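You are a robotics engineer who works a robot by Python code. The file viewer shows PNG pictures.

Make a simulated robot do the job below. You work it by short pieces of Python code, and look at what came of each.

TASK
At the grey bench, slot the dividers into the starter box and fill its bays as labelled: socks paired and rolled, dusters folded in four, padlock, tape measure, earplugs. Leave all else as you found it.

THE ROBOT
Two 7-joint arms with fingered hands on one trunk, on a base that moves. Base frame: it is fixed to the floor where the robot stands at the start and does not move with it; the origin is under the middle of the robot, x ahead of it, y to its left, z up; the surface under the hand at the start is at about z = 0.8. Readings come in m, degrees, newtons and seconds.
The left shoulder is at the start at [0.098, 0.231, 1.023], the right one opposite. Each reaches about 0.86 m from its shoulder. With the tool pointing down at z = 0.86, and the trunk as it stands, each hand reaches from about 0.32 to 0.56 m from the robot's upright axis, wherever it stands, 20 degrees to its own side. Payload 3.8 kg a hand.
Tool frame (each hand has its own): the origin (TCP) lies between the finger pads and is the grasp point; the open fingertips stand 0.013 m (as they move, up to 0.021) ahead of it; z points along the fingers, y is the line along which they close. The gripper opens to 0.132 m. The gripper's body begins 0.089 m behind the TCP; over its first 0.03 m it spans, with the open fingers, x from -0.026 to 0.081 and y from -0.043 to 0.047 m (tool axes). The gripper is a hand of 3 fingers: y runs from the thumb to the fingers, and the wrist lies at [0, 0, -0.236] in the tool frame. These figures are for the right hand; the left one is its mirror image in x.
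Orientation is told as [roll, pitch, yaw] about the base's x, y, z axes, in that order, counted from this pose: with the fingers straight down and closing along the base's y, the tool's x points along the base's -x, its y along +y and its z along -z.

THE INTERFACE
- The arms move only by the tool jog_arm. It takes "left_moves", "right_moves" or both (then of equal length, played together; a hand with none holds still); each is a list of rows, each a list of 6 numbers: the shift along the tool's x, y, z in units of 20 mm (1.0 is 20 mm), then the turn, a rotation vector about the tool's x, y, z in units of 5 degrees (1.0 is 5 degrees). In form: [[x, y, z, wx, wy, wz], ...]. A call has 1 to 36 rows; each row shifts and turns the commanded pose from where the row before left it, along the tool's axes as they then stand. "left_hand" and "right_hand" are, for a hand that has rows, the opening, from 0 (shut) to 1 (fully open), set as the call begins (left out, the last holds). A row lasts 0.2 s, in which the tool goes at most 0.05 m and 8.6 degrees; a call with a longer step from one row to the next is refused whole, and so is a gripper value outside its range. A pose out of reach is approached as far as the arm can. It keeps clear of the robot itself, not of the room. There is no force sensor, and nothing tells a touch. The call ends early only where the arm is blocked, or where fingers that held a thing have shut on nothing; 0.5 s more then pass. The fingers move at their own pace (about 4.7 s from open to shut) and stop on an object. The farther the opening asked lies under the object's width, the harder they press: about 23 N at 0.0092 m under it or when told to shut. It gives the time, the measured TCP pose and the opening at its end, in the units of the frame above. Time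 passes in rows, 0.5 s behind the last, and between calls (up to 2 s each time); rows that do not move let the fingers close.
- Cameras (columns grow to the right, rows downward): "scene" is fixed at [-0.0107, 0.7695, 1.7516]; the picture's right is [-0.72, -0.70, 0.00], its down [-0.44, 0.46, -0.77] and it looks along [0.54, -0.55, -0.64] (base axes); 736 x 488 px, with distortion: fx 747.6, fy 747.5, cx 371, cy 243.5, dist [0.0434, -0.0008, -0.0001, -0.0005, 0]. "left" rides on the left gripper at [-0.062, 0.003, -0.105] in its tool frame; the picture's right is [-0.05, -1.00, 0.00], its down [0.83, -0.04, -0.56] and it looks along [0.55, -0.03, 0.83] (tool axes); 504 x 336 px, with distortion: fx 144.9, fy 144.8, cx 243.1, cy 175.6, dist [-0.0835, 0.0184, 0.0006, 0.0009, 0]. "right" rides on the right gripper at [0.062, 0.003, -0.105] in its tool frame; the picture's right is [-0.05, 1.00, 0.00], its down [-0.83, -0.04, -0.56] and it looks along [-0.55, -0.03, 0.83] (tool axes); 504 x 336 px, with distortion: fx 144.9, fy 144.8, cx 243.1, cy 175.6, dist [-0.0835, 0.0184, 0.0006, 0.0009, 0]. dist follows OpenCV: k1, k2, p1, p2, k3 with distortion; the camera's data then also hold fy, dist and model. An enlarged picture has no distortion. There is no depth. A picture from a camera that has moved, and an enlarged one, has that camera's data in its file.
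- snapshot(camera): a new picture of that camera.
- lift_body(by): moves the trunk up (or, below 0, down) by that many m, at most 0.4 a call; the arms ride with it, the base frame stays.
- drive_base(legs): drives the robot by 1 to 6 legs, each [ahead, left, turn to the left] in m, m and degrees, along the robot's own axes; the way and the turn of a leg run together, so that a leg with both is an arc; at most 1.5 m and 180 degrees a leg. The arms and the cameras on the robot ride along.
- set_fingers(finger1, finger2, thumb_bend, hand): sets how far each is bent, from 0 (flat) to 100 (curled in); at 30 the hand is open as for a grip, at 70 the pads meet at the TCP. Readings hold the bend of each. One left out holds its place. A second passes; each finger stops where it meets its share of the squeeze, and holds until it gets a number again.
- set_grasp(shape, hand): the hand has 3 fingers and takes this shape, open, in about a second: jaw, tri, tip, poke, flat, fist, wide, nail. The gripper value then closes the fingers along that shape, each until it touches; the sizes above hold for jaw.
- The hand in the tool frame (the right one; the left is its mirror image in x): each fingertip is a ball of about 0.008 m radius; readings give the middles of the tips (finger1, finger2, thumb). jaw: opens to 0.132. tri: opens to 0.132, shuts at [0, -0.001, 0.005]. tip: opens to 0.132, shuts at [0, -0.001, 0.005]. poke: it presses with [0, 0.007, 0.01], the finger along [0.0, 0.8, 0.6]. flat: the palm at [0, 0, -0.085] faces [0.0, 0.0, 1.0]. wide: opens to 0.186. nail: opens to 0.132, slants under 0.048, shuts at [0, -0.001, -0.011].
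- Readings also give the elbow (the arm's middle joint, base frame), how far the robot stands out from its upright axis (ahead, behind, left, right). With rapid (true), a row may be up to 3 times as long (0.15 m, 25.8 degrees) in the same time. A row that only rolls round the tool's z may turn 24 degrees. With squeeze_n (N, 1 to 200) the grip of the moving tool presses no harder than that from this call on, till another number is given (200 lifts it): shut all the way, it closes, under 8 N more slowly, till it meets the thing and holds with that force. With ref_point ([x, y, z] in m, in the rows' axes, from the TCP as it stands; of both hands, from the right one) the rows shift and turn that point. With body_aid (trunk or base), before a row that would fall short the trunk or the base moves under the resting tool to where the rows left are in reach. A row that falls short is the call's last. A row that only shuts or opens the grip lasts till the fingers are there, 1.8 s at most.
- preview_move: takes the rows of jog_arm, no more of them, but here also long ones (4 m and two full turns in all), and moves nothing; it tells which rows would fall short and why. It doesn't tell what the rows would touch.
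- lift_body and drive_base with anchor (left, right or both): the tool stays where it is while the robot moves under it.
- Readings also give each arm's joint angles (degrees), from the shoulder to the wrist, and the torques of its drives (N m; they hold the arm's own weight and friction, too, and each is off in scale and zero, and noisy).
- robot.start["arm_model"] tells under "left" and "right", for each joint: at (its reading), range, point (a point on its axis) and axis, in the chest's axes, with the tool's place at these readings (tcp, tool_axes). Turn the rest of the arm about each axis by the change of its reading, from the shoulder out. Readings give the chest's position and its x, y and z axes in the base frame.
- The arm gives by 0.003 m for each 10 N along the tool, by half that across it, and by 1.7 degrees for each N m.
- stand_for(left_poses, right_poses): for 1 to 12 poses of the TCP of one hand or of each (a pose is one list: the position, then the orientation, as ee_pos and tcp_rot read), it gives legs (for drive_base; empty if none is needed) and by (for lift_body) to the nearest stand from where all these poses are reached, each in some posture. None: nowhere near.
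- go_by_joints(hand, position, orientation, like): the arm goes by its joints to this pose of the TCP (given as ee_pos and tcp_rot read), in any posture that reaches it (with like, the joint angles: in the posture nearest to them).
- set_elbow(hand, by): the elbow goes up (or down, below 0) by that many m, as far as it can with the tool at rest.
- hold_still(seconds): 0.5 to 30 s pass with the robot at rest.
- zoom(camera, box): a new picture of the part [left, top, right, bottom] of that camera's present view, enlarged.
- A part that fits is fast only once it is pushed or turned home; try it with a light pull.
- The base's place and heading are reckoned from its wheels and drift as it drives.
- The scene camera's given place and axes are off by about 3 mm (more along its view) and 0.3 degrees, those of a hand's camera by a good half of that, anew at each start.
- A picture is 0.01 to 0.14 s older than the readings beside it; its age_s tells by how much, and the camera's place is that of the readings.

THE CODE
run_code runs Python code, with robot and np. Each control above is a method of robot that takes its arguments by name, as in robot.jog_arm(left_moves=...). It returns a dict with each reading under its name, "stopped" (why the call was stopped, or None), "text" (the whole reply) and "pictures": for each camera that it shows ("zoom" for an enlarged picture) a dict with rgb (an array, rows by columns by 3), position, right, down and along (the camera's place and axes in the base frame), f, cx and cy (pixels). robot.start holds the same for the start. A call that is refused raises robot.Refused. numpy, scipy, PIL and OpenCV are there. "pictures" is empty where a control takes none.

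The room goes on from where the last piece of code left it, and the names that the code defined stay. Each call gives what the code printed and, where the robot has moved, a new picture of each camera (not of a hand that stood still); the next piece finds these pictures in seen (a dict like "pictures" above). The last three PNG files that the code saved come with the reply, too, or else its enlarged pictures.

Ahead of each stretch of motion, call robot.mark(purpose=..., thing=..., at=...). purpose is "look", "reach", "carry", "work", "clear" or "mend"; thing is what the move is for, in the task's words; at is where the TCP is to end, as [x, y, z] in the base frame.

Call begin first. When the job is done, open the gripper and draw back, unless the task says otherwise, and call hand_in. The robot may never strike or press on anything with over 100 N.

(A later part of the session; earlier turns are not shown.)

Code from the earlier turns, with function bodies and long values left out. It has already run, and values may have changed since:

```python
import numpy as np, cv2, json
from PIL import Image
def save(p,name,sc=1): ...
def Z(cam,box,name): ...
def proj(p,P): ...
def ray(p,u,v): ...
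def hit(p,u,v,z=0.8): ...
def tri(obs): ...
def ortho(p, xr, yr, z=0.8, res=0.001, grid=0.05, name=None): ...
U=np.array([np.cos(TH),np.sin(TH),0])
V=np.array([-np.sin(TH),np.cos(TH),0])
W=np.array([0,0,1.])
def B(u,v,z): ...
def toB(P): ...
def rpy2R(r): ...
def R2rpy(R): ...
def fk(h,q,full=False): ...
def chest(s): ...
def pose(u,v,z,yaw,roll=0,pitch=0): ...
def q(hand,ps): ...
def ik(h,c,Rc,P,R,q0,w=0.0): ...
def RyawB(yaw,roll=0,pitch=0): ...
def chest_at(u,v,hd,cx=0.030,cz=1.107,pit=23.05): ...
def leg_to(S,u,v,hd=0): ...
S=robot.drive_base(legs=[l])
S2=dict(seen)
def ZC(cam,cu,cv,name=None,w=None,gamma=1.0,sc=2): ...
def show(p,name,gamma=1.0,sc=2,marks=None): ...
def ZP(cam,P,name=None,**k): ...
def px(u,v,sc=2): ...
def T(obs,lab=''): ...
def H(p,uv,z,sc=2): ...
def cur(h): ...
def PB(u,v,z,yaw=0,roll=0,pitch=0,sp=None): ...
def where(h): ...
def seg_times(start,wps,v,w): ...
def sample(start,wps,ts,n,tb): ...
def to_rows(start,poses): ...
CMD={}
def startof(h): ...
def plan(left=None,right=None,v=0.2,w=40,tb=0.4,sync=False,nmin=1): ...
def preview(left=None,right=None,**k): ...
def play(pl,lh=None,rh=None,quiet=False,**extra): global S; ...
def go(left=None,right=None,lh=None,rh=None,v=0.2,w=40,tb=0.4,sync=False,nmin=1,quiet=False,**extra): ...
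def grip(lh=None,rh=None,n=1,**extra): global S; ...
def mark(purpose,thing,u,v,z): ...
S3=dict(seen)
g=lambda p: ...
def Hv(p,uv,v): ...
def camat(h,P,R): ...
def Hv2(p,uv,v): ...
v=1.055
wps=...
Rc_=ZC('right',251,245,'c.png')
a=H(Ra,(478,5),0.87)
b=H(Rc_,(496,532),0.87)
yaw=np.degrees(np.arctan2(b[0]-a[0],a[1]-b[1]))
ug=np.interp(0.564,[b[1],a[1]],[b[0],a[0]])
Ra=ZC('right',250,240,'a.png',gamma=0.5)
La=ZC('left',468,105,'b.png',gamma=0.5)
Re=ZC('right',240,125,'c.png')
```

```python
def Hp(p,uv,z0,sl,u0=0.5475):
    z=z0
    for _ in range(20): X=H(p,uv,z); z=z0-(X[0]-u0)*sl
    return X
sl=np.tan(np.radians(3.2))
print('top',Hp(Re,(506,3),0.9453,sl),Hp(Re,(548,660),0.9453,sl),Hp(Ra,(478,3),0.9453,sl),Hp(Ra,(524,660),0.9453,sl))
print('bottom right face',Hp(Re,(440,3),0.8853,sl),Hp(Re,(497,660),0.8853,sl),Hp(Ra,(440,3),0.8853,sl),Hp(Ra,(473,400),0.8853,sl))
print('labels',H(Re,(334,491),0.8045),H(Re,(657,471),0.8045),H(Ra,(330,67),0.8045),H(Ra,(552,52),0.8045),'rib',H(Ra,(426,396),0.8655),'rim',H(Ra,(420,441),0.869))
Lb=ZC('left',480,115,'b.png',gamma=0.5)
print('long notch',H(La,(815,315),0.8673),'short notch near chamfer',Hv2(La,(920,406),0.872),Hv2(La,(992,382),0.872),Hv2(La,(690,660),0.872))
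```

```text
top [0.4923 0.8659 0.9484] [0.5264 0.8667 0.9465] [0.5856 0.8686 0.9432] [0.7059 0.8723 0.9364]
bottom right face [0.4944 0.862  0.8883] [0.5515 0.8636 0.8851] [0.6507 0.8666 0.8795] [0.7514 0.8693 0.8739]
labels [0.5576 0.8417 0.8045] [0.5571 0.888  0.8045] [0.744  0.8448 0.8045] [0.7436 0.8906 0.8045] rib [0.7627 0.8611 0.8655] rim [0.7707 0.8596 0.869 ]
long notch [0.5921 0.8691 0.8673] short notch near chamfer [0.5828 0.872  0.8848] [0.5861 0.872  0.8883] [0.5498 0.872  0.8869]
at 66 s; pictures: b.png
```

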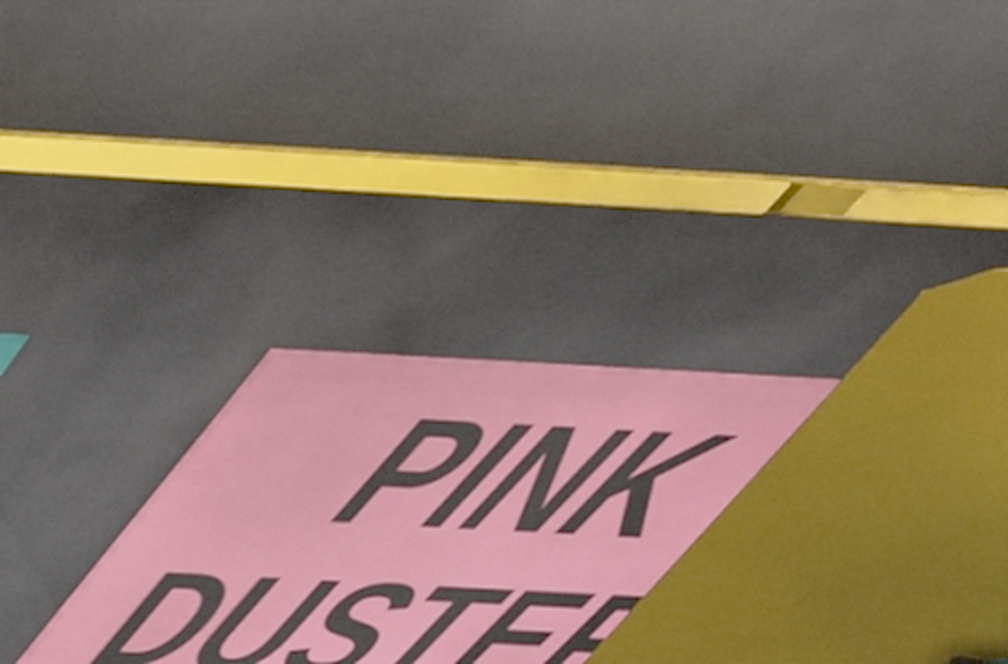

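```python
mark('work','short divider',0.5485,0.863,0.849)
k=dict(roll=3.6)
go(right=[PB(0.5482,0.863,0.927,0.2,pitch=2.3,sp=0.01,**k),PB(0.5492,0.863,0.916,0.2,pitch=2.3,sp=0.03,**k),PB(0.5506,0.863,0.910,0.2,pitch=2.3,sp=0.02,**k),PB(0.5485,0.863,0.898,0.2,pitch=-0.3,sp=0.02,**k),PB(0.5482,0.863,0.885,0.2,pitch=0.3,sp=0.03,**k)],w=6,tb=0.2)
Ra=ZC('right',250,255,'a.png',gamma=0.5)
La=ZC('left',462,115,'b.png',gamma=0.5)
Lb=ZC('left',410,185,'c.png',gamma=0.5)
```

```text
right [0.5468 0.8637 0.8852 3.5    0.2    0.3   ] err mm [-1.4  0.7  0.2] deg [-0.1 -0.1  0.1] grip 0.0 t 68.6
at 69 s; pictures: scene, right, a.png, b.png, c.png
```

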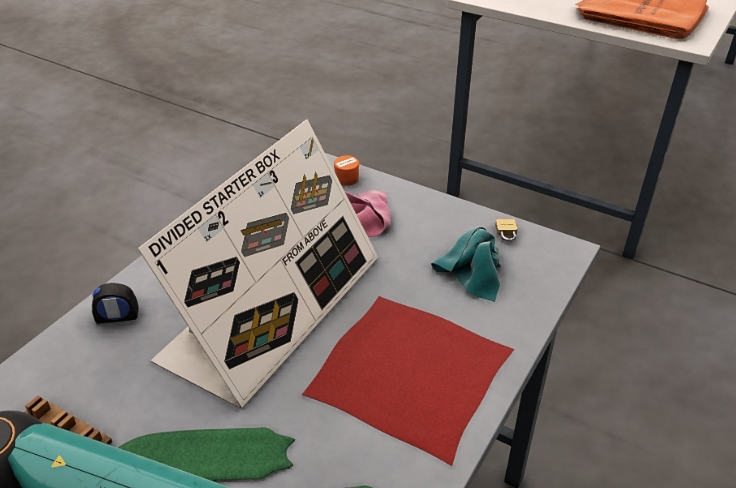

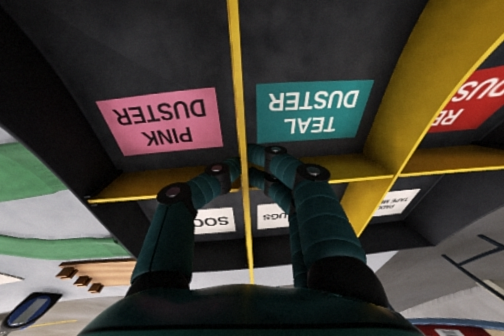

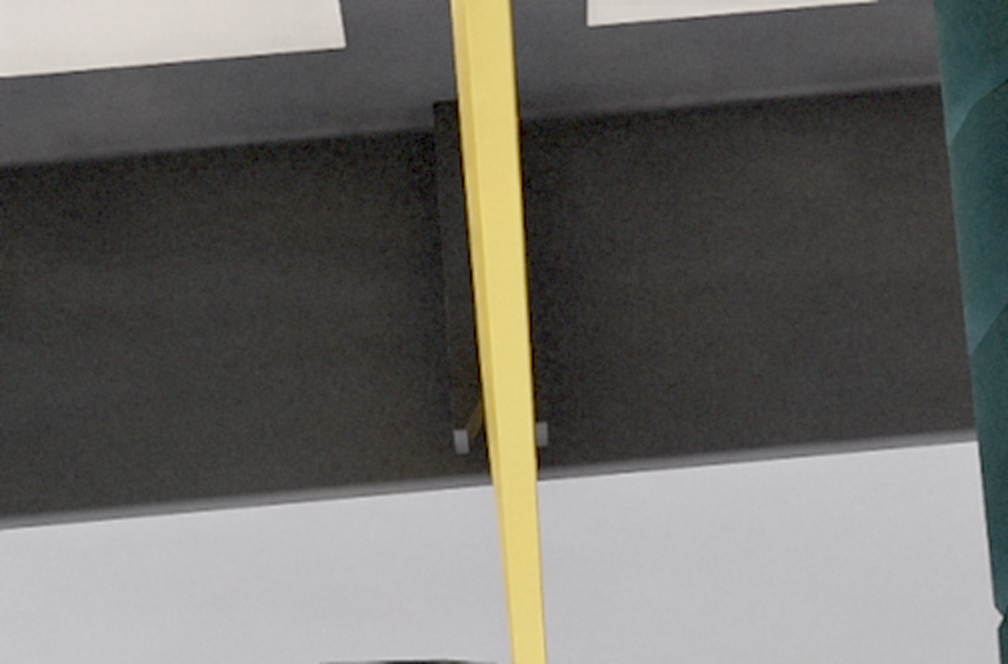

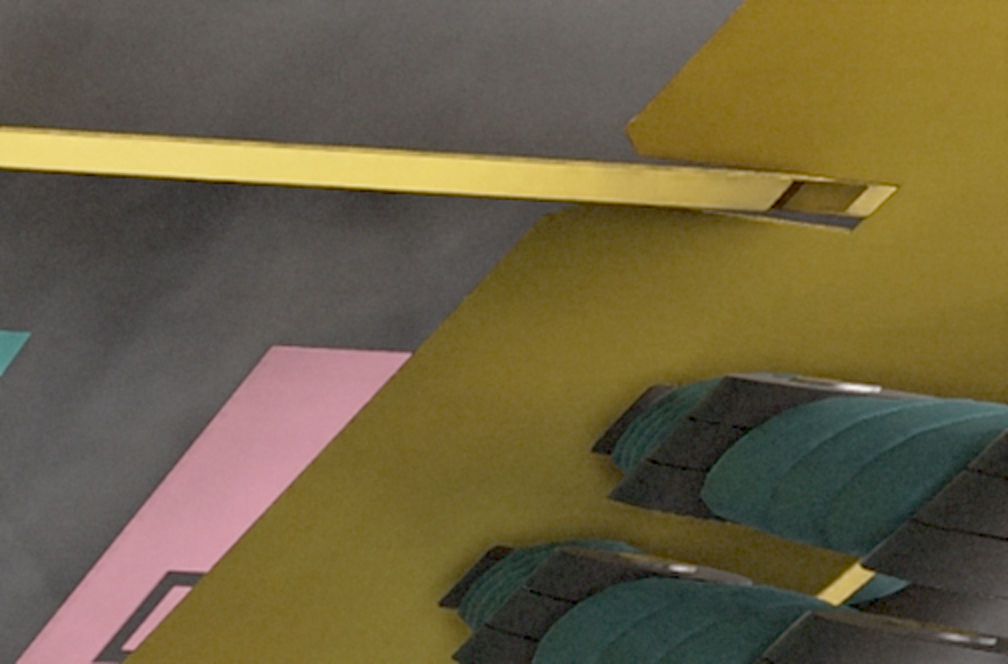

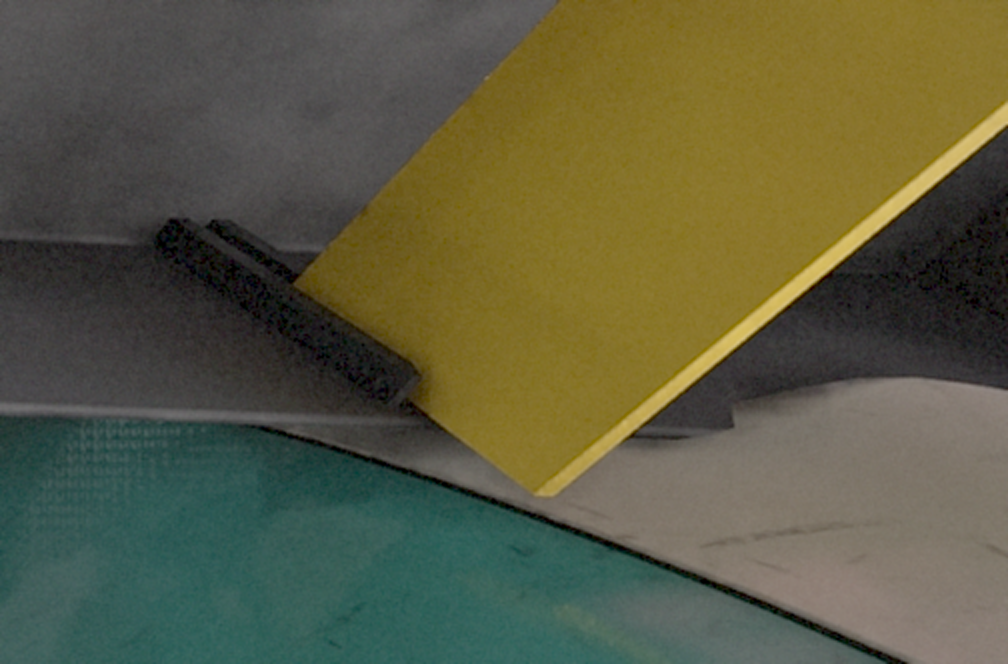

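```python
print(Hv2(La,(745,0),0.872),Hv2(La,(125,660),0.872),Hv2(Lb,(297,283),0.872))
go(right=[PB(0.5472,0.863,0.88,0.2,pitch=1.5,sp=0.02,**k),PB(0.5474,0.863,0.868,0.2,pitch=1.2,sp=0.03,**k),PB(0.5475,0.863,0.853,0.2,pitch=0.5,sp=0.03,**k),PB(0.5475,0.863,0.843,0.2,pitch=0.0,sp=0.02,**k)],w=8)
La=ZC('left',455,115,'b.png',gamma=0.5)
Lb=ZC('left',400,185,'c.png',gamma=0.5)
```

```text
[0.6147 0.872  0.8463] [0.516  0.872  0.8403] [0.417  0.872  0.8344]
right [ 0.5478  0.864   0.8495  3.8    -0.1     0.3   ] err mm [0.3 1.  6.5] deg [ 0.2 -0.1  0.1] grip 0.0008 t 70.9
at 71 s; pictures: scene, right, b.png, c.png
```

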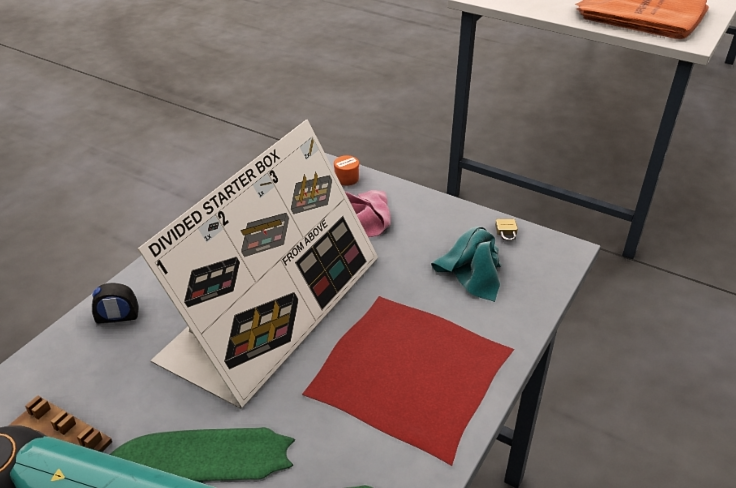

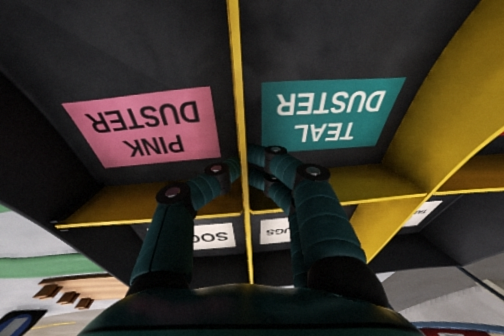

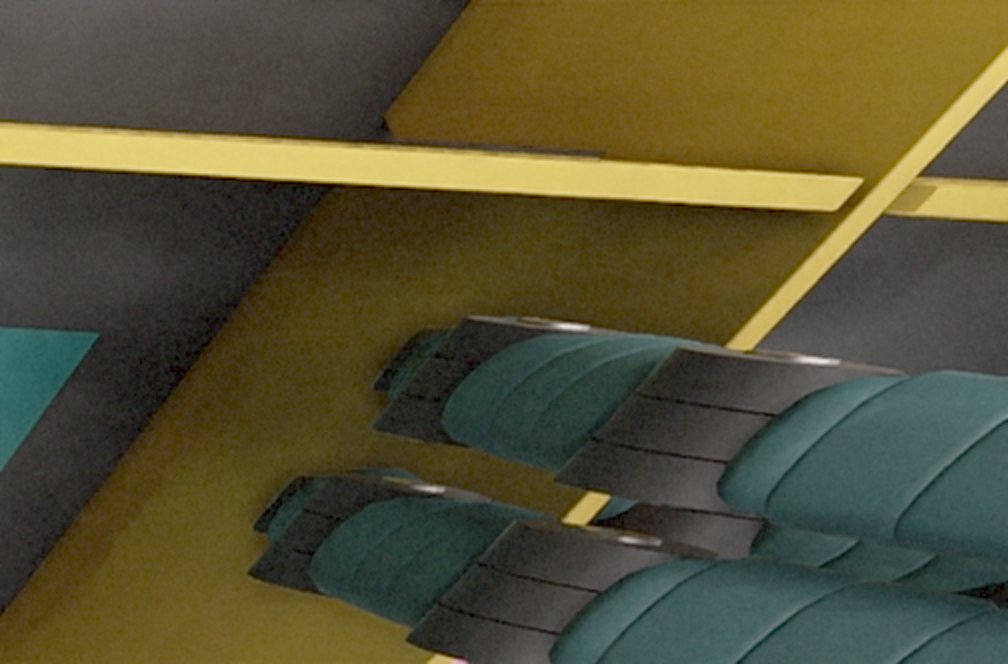

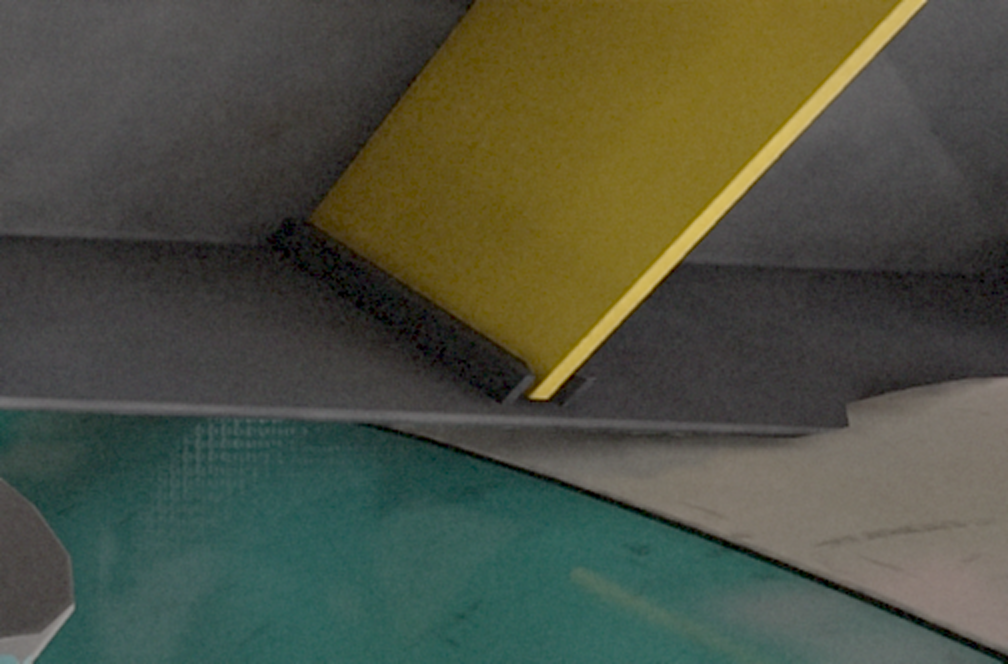

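```python
def orthoB(p,ur,vr,z=0.802,res=0.001,grid=0.05,name=None,gamma=1.0,marks=None):
    us=np.arange(ur[1],ur[0],-res); vs=np.arange(vr[1],vr[0],-res)
    A,Bv=np.meshgrid(us,vs,indexing='ij')
    P=A[...,None]*U+Bv[...,None]*V+z*W
    uv=np.nan_to_num(proj(p,P),nan=-10).astype(np.float32)
    d=P-p['position']; bad=(d@p['along'])<0.42*np.linalg.norm(d,axis=-1); uv[bad]=-10
    raw=cv2.remap(np.asarray(p['rgb']).astype(np.uint8),uv[...,0],uv[...,1],cv2.INTER_CUBIC)
    if name: drawB(raw,ur,vr,res,grid,name,gamma,marks)
    return raw
def drawB(raw,ur,vr,res,grid,name,gamma=1.0,marks=None):
    im=np.ascontiguousarray((255*(raw/255.)**gamma).astype(np.uint8)); ov=im.copy()
    gu=np.arange(np.ceil(ur[0]/grid)*grid,ur[1],grid); gv=np.arange(np.ceil(vr[0]/grid)*grid,vr[1],grid)
    for x in gu: r=int(round((ur[1]-x)/res)); cv2.line(ov,(0,r),(im.shape[1],r),(255,255,0),1)
    for y in gv: c=int(round((vr[1]-y)/res)); cv2.line(ov,(c,0),(c,im.shape[0]),(255,255,0),1)
    im=cv2.addWeighted(ov,0.3,im,0.7,0)
    for x in gu: r=int(round((ur[1]-x)/res)); cv2.putText(im,'%.2f'%x,(2,r-2),cv2.FONT_HERSHEY_SIMPLEX,0.4,(0,255,255),1)
    for y in gv: c=int(round((vr[1]-y)/res)); cv2.putText(im,'%.2f'%y,(c+2,12),cv2.FONT_HERSHEY_SIMPLEX,0.4,(0,255,255),1)
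    for m in (marks or []): cv2.drawMarker(im,(int(round((vr[1]-m[1])/res)),int(round((ur[1]-m[0])/res))),(255,0,255),cv2.MARKER_CROSS,12,1)
    Image.fromarray(im).save(name)
_=orthoB(S2['right'],(0.33,0.90),(0.10,0.72),res=0.0007,name='a.png')
_=orthoB(S3['right'],(0.33,0.90),(0.10,0.72),res=0.0007,name='b.png')
ps=ZC('scene',235,455,'c.png',w=150,sc=1.5)
```

```text
at 71 s; pictures: a.png, b.png, c.png
```

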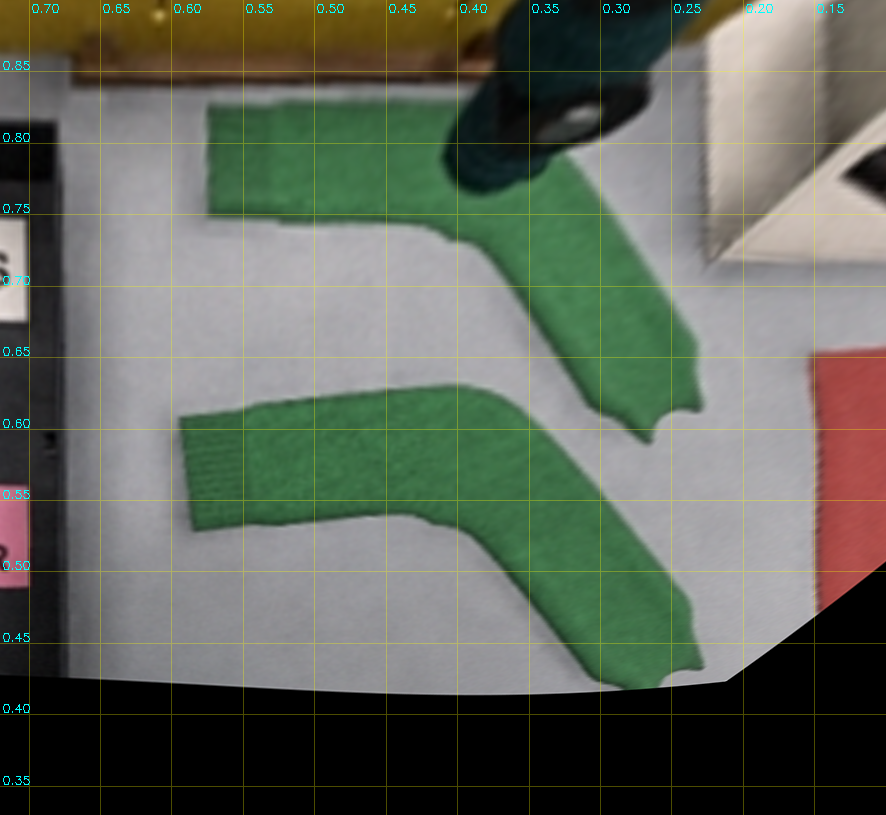

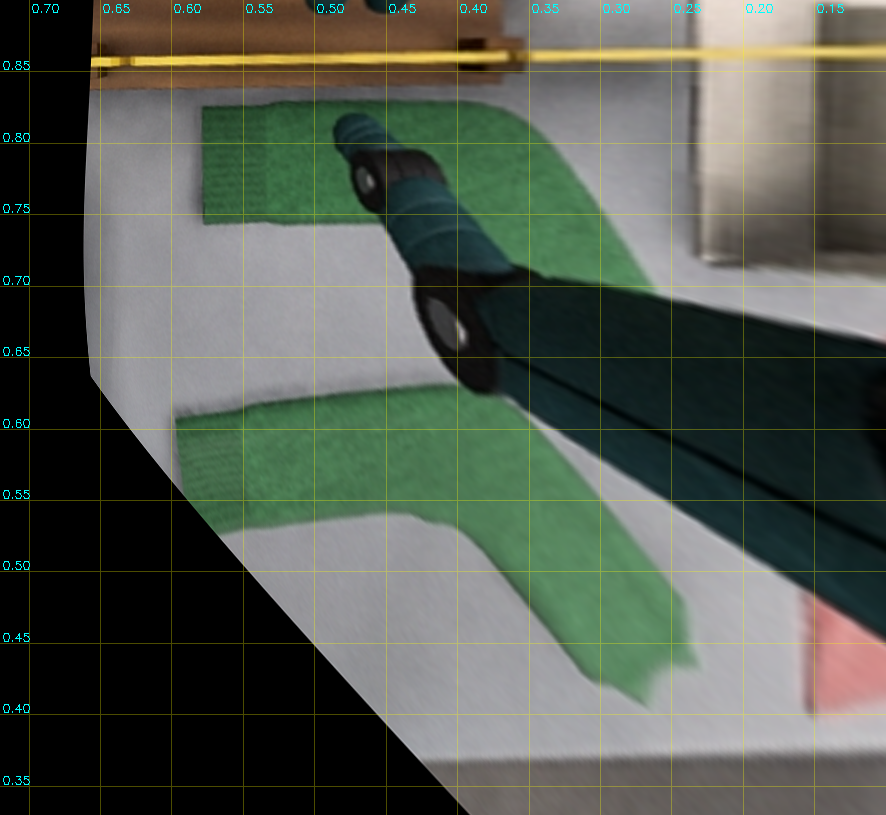

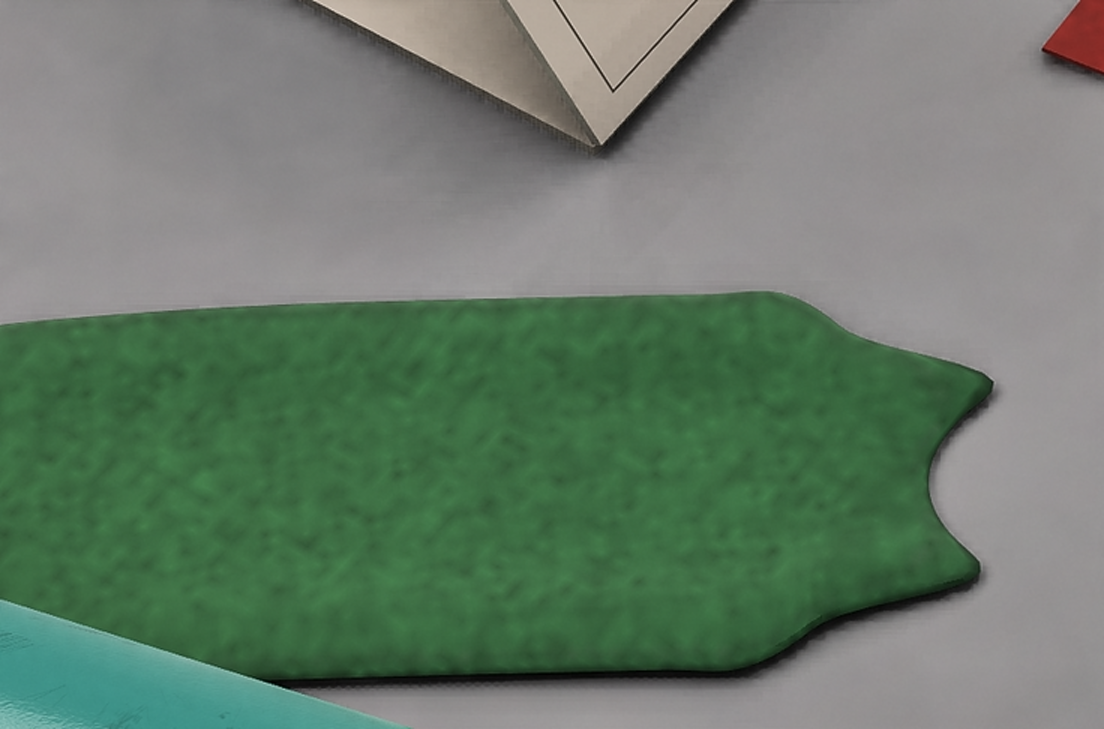

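```python
def reach(stand,h,poses,q0=None,cz=1.107,cx=0.030,pit=23.05):
    c,Rc=chest_at(*stand,cx=cx,cz=cz,pit=pit); q0=S[h+'_joint angles'] if q0 is None else q0; out=[]
    for p in poses:
        qq,e,er=ik(h,c,Rc,p[0],p[1],q0); q0=qq; out.append((round(e),round(er),np.round(qq).astype(int).tolist()))
    return out
for stand in [(0.14,0.42,0),(0.10,0.42,0)]:
    print(stand)
    for o in reach(stand,'left',[PB(0.786,0.552,0.9,0),PB(0.786,0.552,0.813,0),PB(0.7,0.552,0.97,0),PB(0.57,0.566,0.82,4)],q0=robot.start['left_joint angles']): print(' L',o)
    for o in reach(stand,'right',[PB(0.64,0.27,0.9,-56),PB(0.64,0.27,0.813,-56),PB(0.55,0.27,0.97,-56),PB(0.455,0.274,0.82,-52)]): print(' R',o)
```

```text
(0.14, 0.42, 0)
 L (0, 0, [121, 40, -100, 54, -67, 80, -54])
 L (0, 0, [113, 37, -101, 52, -70, 72, -54])
 L (0, 0, [130, 55, -99, 84, -66, 81, -38])
 L (0, 0, [119, 62, -105, 118, -87, 63, -8])
 R (0, 0, [110, 62, -80, 103, 97, -85, 31])
 R (0, 0, [102, 59, -84, 102, 89, -77, 32])
 R (0, 0, [117, 71, -75, 121, 106, -89, 43])
 R (0, 0, [99, 66, -84, 141, 80, -79, 60])
(0.1, 0.42, 0)
 L (0, 0, [118, 27, -99, 24, -66, 86, -69])
 L (0, 0, [110, 21, -99, 17, -66, 80, -72])
 L (0, 0, [128, 49, -97, 70, -67, 84, -45])
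 L (0, 0, [118, 60, -103, 109, -84, 65, -15])
 R (0, 0, [110, 58, -79, 92, 97, -86, 24])
 R (0, 0, [103, 55, -83, 91, 91, -78, 25])
 R (0, 0, [116, 68, -75, 113, 105, -91, 37])
 R (0, 0, [100, 66, -83, 134, 82, -78, 53])
at 71 s; pictures: none, as the robot has not moved
```

```python
mark('clear','short divider',0.55,0.863,0.95)
go(right=[PB(0.5477,0.8635,0.850,0.2,sp=0.02,**k)],rh=0.2,nmin=4)
go(right=[PB(0.5477,0.8635,0.90,0.2,roll=2,sp=0.12),PB(0.60,0.80,0.98,-10)],rh=0.38)
Sbox=dict(seen); Sbox['right']=robot.snapshot(camera='right')['pictures']['right']; Sbox['left']=robot.snapshot(camera='left')['pictures']['left']
show(Sbox['right'],'a.png',0.7)
def drive(u,v,hd=0,**kw):
    global S
    old=S; S=robot.drive_base(legs=[leg_to(S,u,v,hd)],**kw); CMD.clear()
    print('base',toB(np.r_[S['robot x, y, heading'][:2],0])[:2],round(S['robot x, y, heading'][2]-12.7,2),S['stopped'],'t',S['t'])
mark('reach','socks',0.64,0.27,0.813)
drive(0.13,0.42)
print(where('left'),where('right'))
```

```text
right [0.5476 0.8639 0.8494 3.6    0.     0.3   ] err mm [-0.1  0.4 -0.6] deg [ 0.  -0.   0.1] grip 0.0273 t 72.7
right [  0.5998   0.8005   0.9798   0.      -0.1    -10.    ] err mm [-0.2  0.5 -0.2] deg [-0.  -0.1 -0. ] grip 0.0505 t 74.6
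base [0.1291 0.4168] 0.4 None t 78.4
[ 0.3839  0.9182  1.     -0.2     0.      0.3   ] [  0.4548   0.4693   0.98     0.      -0.1    -10.    ]
at 78 s; pictures: scene, right, left, a.png
```

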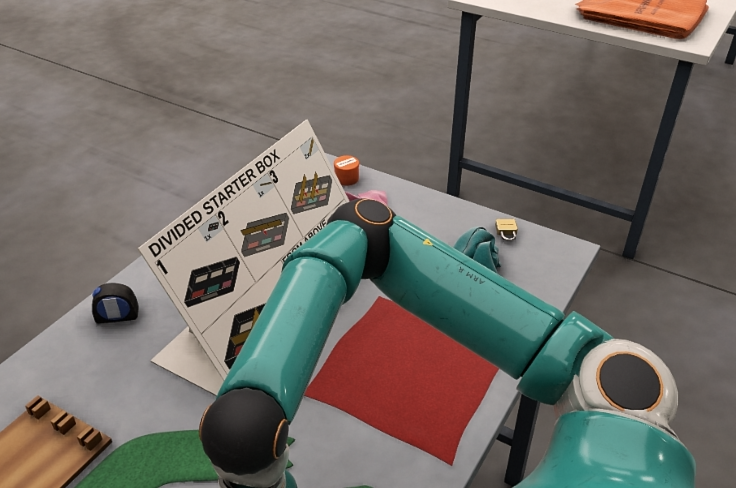

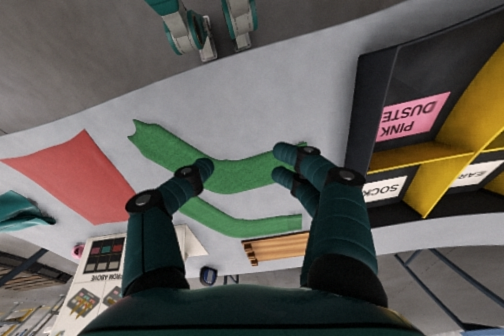

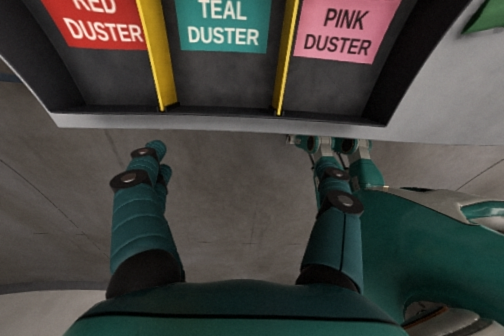

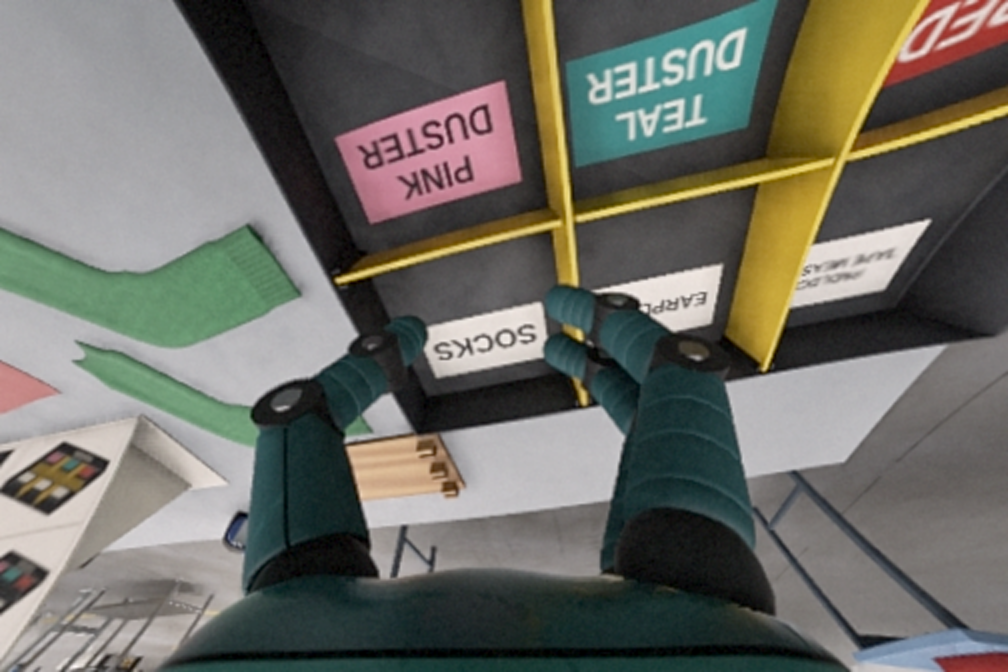

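```python
mark('reach','socks',0.64,0.27,0.813)
go(left=[PB(0.75,0.58,0.96,0),PB(0.786,0.55,0.89,0)],right=[PB(0.62,0.29,0.93,-50),PB(0.64,0.27,0.89,-56)],lh=0.38,rh=0.38)
_=orthoB(seen['left'],(0.38,0.90),(0.15,0.72),res=0.0007,z=0.805,name='a.png',marks=[(0.786,0.552)])
_=orthoB(seen['right'],(0.38,0.90),(0.15,0.72),res=0.0007,z=0.805,name='b.png',marks=[(0.64,0.27)])
print(S['left_fingertips'],S['right_fingertips'])
```

```text
left [0.7865 0.5509 0.8898 0.     0.     0.4   ] err mm [ 0.5  0.9 -0.2] deg [0.  0.  0.4] grip 0.05 t 82.2
right [  0.6402   0.2699   0.8899   0.2      0.2    -55.8   ] err mm [ 0.2 -0.1 -0.1] deg [ 0.3 -0.1  0.2] grip 0.0505 t 82.2
[[-0.0125, 0.0321, 0.0054], [0.0122, 0.0334, 0.0048], [-0.0001, -0.0339, 0.0042]] [[0.0117, 0.0336, 0.0046], [-0.0127, 0.0327, 0.0046], [0.0003, -0.0347, 0.004]]
at 82 s; pictures: scene, right, left, a.png, b.png
```

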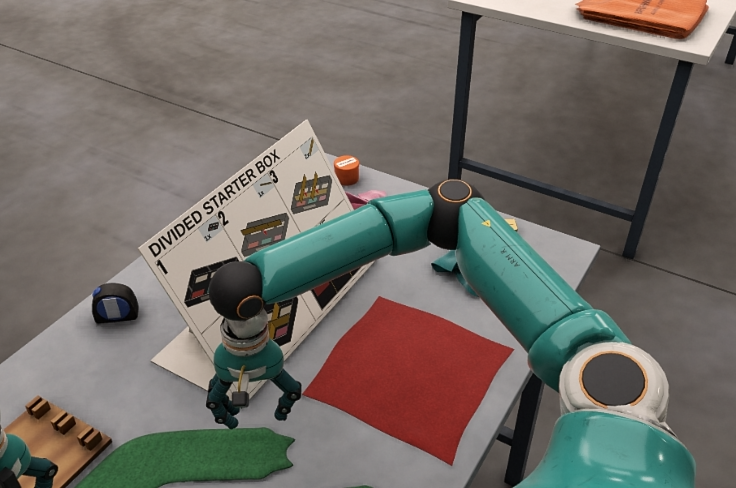

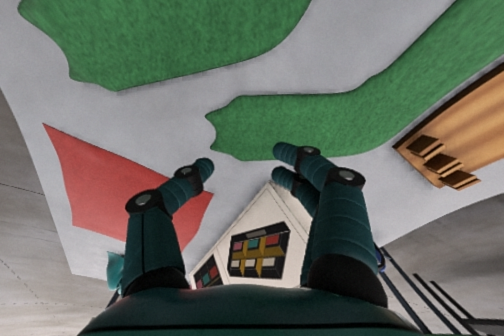

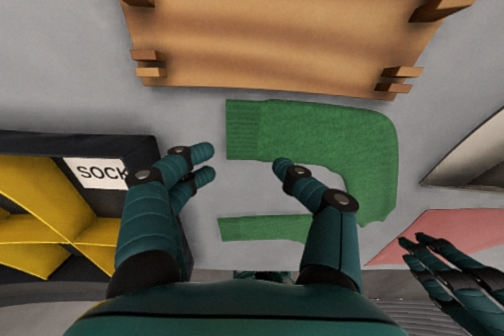

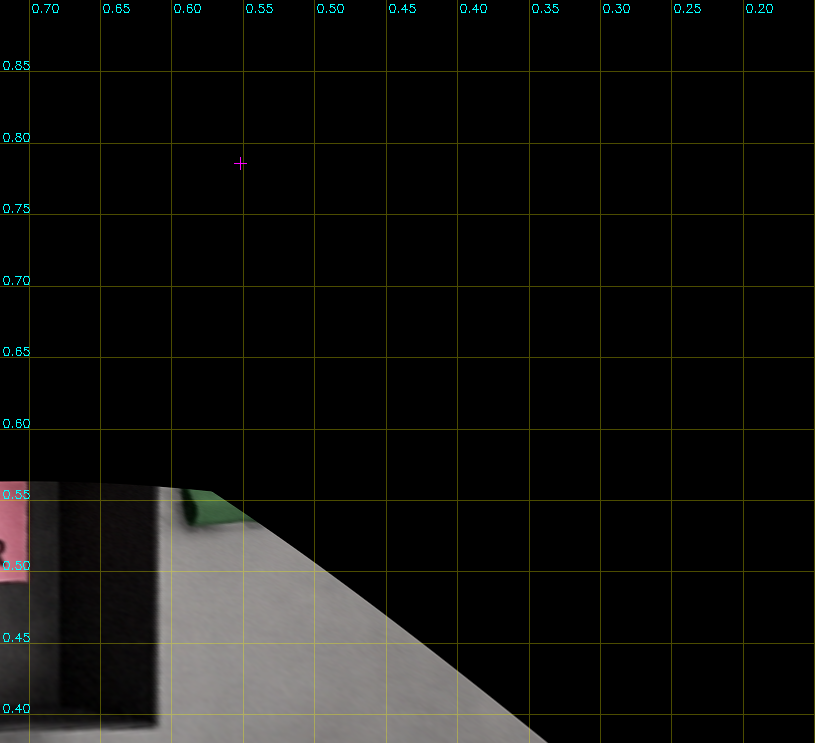

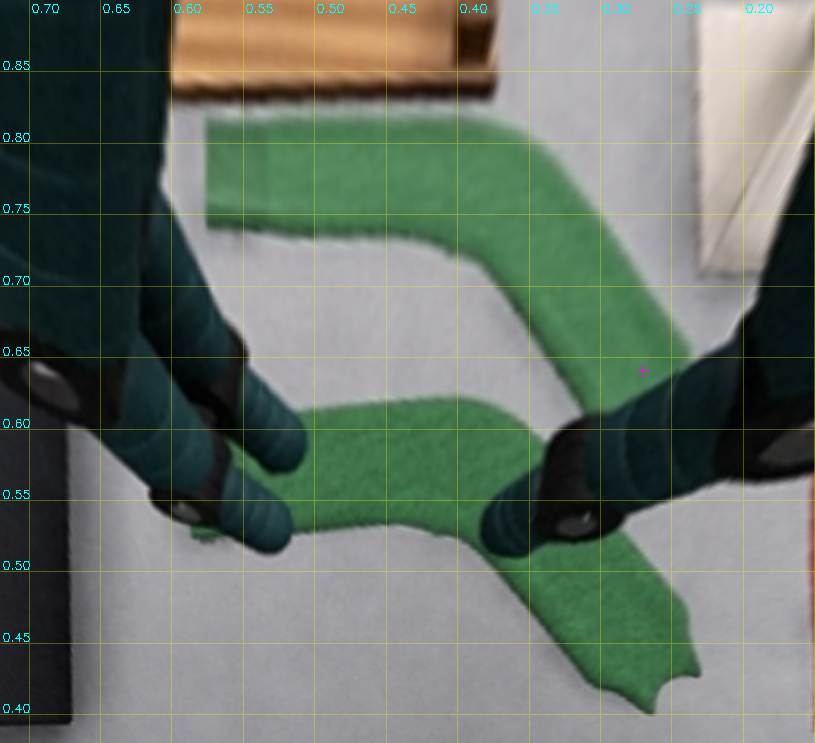

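```python
def snap(cam): return robot.snapshot(camera=cam)['pictures'][cam]
def top(cam,ur,vr,z=0.803,res=0.0007,name=None,grid=0.05,gamma=1.0,marks=None,zf=3):
    p=snap(cam); Hh,Ww=p['rgb'].shape[:2]
    raw=orthoB(p,ur,vr,z,res)
    us=np.arange(ur[1],ur[0],-res); vs=np.arange(vr[1],vr[0],-res); A,Bv=np.meshgrid(us,vs,indexing='ij')
    P=A[...,None]*U+Bv[...,None]*V+z*W; uv=proj(p,P); d=P-p['position']
    ok=np.isfinite(uv[...,0])&(uv[...,0]>=0)&(uv[...,0]<Ww)&(uv[...,1]>=0)&(uv[...,1]<Hh)&((d@p['along'])>0.42*np.linalg.norm(d,axis=-1))
    if ok.any():
        x0,x1,y0,y1=uv[...,0][ok].min(),uv[...,0][ok].max(),uv[...,1][ok].min(),uv[...,1][ok].max()
        w,h=Ww/zf,Hh/zf
        nx=max(1,int(np.ceil((x1-x0)/(w*0.85)))); ny=max(1,int(np.ceil((y1-y0)/(h*0.85))))
        for i in range(nx):
            for j in range(ny):
                cu=x0+(i+.5)*(x1-x0)/nx; cv_=y0+(j+.5)*(y1-y0)/ny
                if not (ok&(abs(uv[...,0]-cu)<w/2)&(abs(uv[...,1]-cv_)<h/2)).any(): continue
                q_=ZC(cam,cu,cv_,w=w); u2=np.nan_to_num(proj(q_,P),nan=-10).astype(np.float32); h2,w2=q_['rgb'].shape[:2]
                m=ok&(u2[...,0]>1)&(u2[...,0]<w2-2)&(u2[...,1]>1)&(u2[...,1]<h2-2)
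                r2=cv2.remap(np.asarray(q_['rgb']).astype(np.uint8),u2[...,0],u2[...,1],cv2.INTER_LINEAR); raw[m]=r2[m]
    if name: drawB(raw,ur,vr,res,grid,name,gamma,marks)
    return raw
_=top('left',(0.38,0.90),(0.15,0.72),z=0.805,name='a.png',marks=[(0.786,0.552)])
_=top('right',(0.38,0.90),(0.15,0.72),z=0.805,name='b.png',marks=[(0.64,0.27)])
_=ZC('scene',255,385,'c.png',w=150,sc=1.3,gamma=0.7)
```

```text
at 82 s; pictures: a.png, b.png, c.png
```

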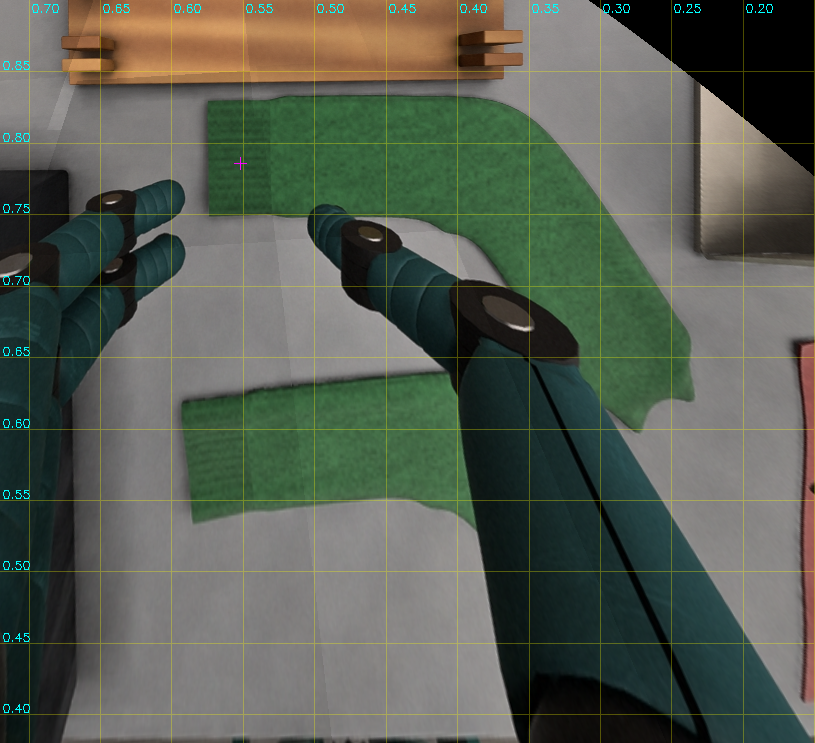

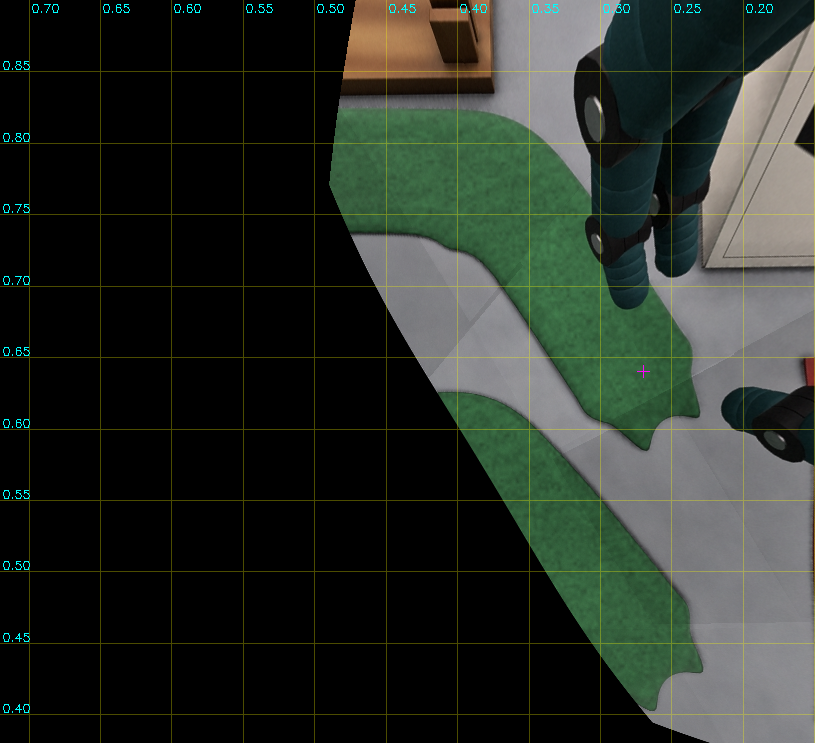

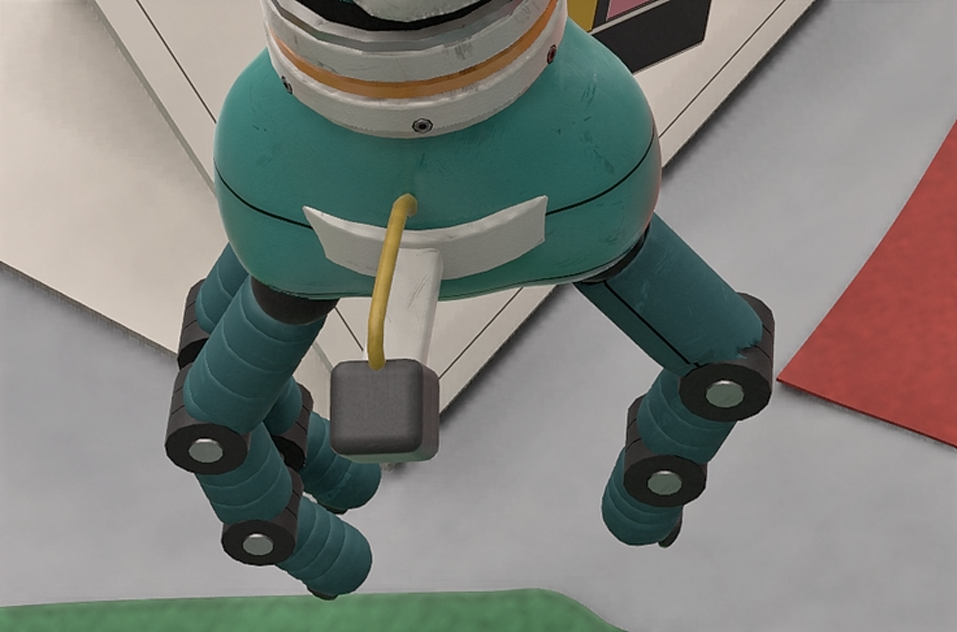

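```python
go(left=[PB(0.790,0.538,0.835,0,sp=0.1),PB(0.790,0.538,0.813,0,sp=0.04)],right=[PB(0.640,0.279,0.835,-56,sp=0.1),PB(0.640,0.279,0.813,-56,sp=0.04)])
print(S['left_fingertips'],S['right_fingertips'])
pl=snap('left');pr=snap('right'); Image.fromarray(np.hstack([g(pl),g(pr)])).save('a.png')
grip(lh=0,rh=0)
print(S['left_fingertips'],S['right_fingertips'])
def both(name,gamma=0.7):
    a=ZC('left',243,165,w=168); b=ZC('right',243,165,w=168)
    Image.fromarray(np.hstack([(255*(np.asarray(x['rgb'])/255.)**gamma).astype(np.uint8) for x in(a,b)])).save(name)
both('b.png')
_=ZC('scene',255,430,'c.png',w=130,sc=1.3,gamma=0.7)
```

```text
left [ 0.7907  0.5385  0.8145  0.1    -0.1    -0.1   ] err mm [0.7 0.5 1.5] deg [ 0.1 -0.1 -0.1] grip 0.0505 t 84.5
right [  0.6403   0.2797   0.8157   0.4     -0.2    -55.8   ] err mm [0.3 0.7 2.7] deg [ 0.1 -0.4  0.2] grip 0.0497 t 84.5
[[-0.0125, 0.0321, 0.0054], [0.0122, 0.0334, 0.0048], [-0.0001, -0.0339, 0.0042]] [[0.012, 0.0319, 0.0041], [-0.0119, 0.0321, 0.0052], [0.0003, -0.0347, 0.004]]
left [ 0.7906  0.537   0.8152 -0.2    -0.1    -0.2   ] grip 0.0 [72.0, 72.0, 69.0] None
right [  0.6407   0.2801   0.8157   0.3      0.     -55.8   ] grip 0.0 [69.0, 70.0, 70.0] None
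[[-0.0121, 0.0042, 0.0043], [0.011, 0.0034, 0.0042], [0.0002, -0.0109, 0.0058]] [[0.0117, 0.0088, 0.0049], [-0.0122, 0.0088, 0.0039], [0.0004, -0.0045, 0.0035]]
at 88 s; pictures: scene, right, left, a.png, b.png, c.png
```

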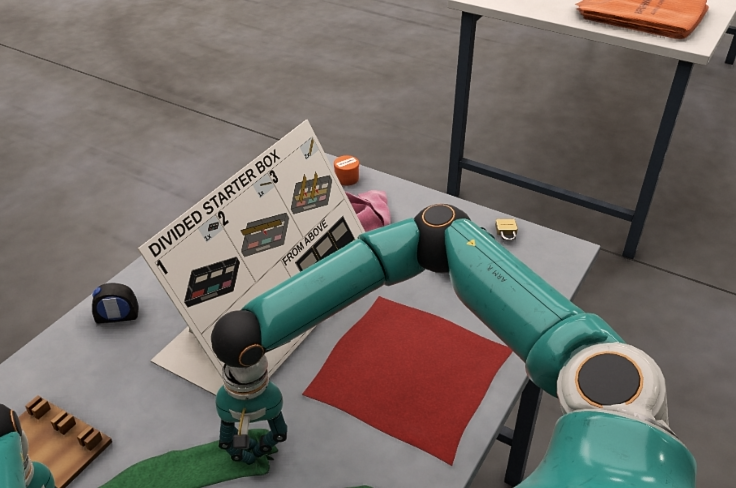

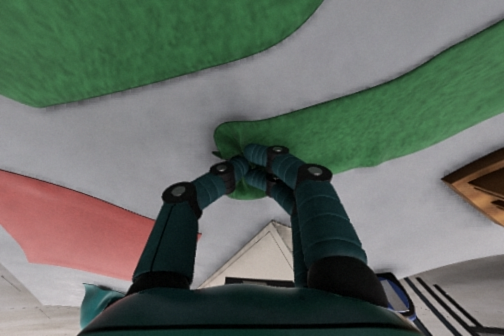

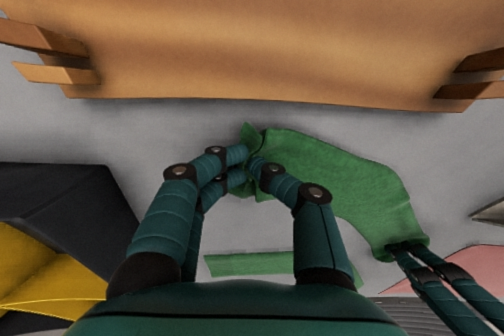

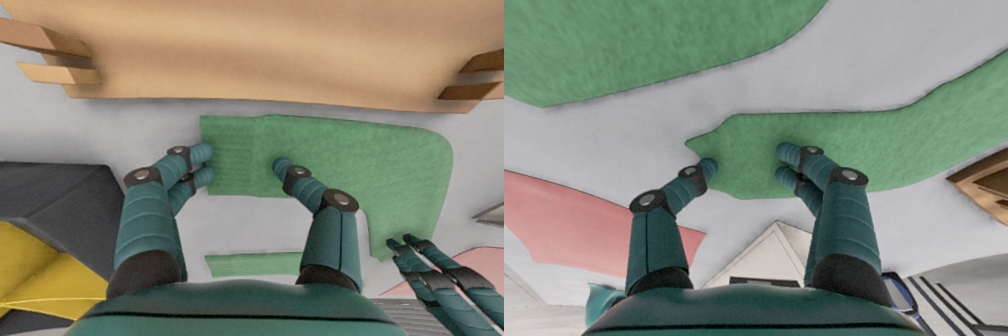

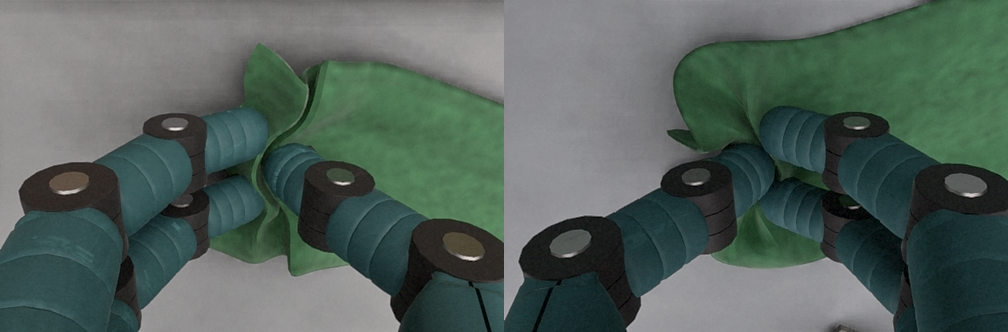

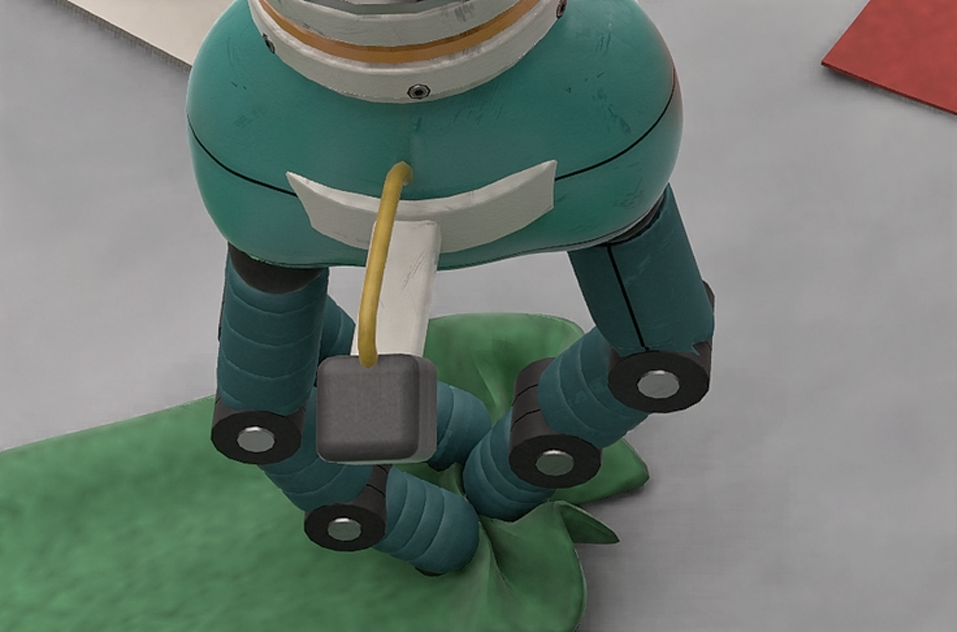

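```python
mark('carry','socks',0.474,0.294,0.82)
nn=np.array([0.914,-0.405]); Lt=np.array([0.579,0.531]); Rt=np.array([0.474,0.294])
go(left=[PB(0.775,0.528,0.90,1,sp=0.12),PB(*(Lt+0.06*nn),0.92,5.8,sp=0.15)],right=[PB(0.635,0.288,0.90,-55,sp=0.12),PB(*(Rt+0.06*nn),0.92,-50.2,sp=0.15)],sync=True,tb=0.6)
_=ZC('scene',330,420,'c.png',w=220,sc=1.3,gamma=0.7)
```

```text
left [ 0.6342  0.5068  0.9197 -0.1     0.1     5.9   ] err mm [ 0.4  0.1 -0.3] deg [-0.1  0.1  0.1] grip 0.0 t 90.6
right [  0.5288   0.2689   0.9204  -0.3      0.     -50.4   ] err mm [-0.1 -0.8  0.4] deg [-0.2  0.2 -0.2] grip 0.0 t 90.6
at 91 s; pictures: scene, right, left, c.png
```

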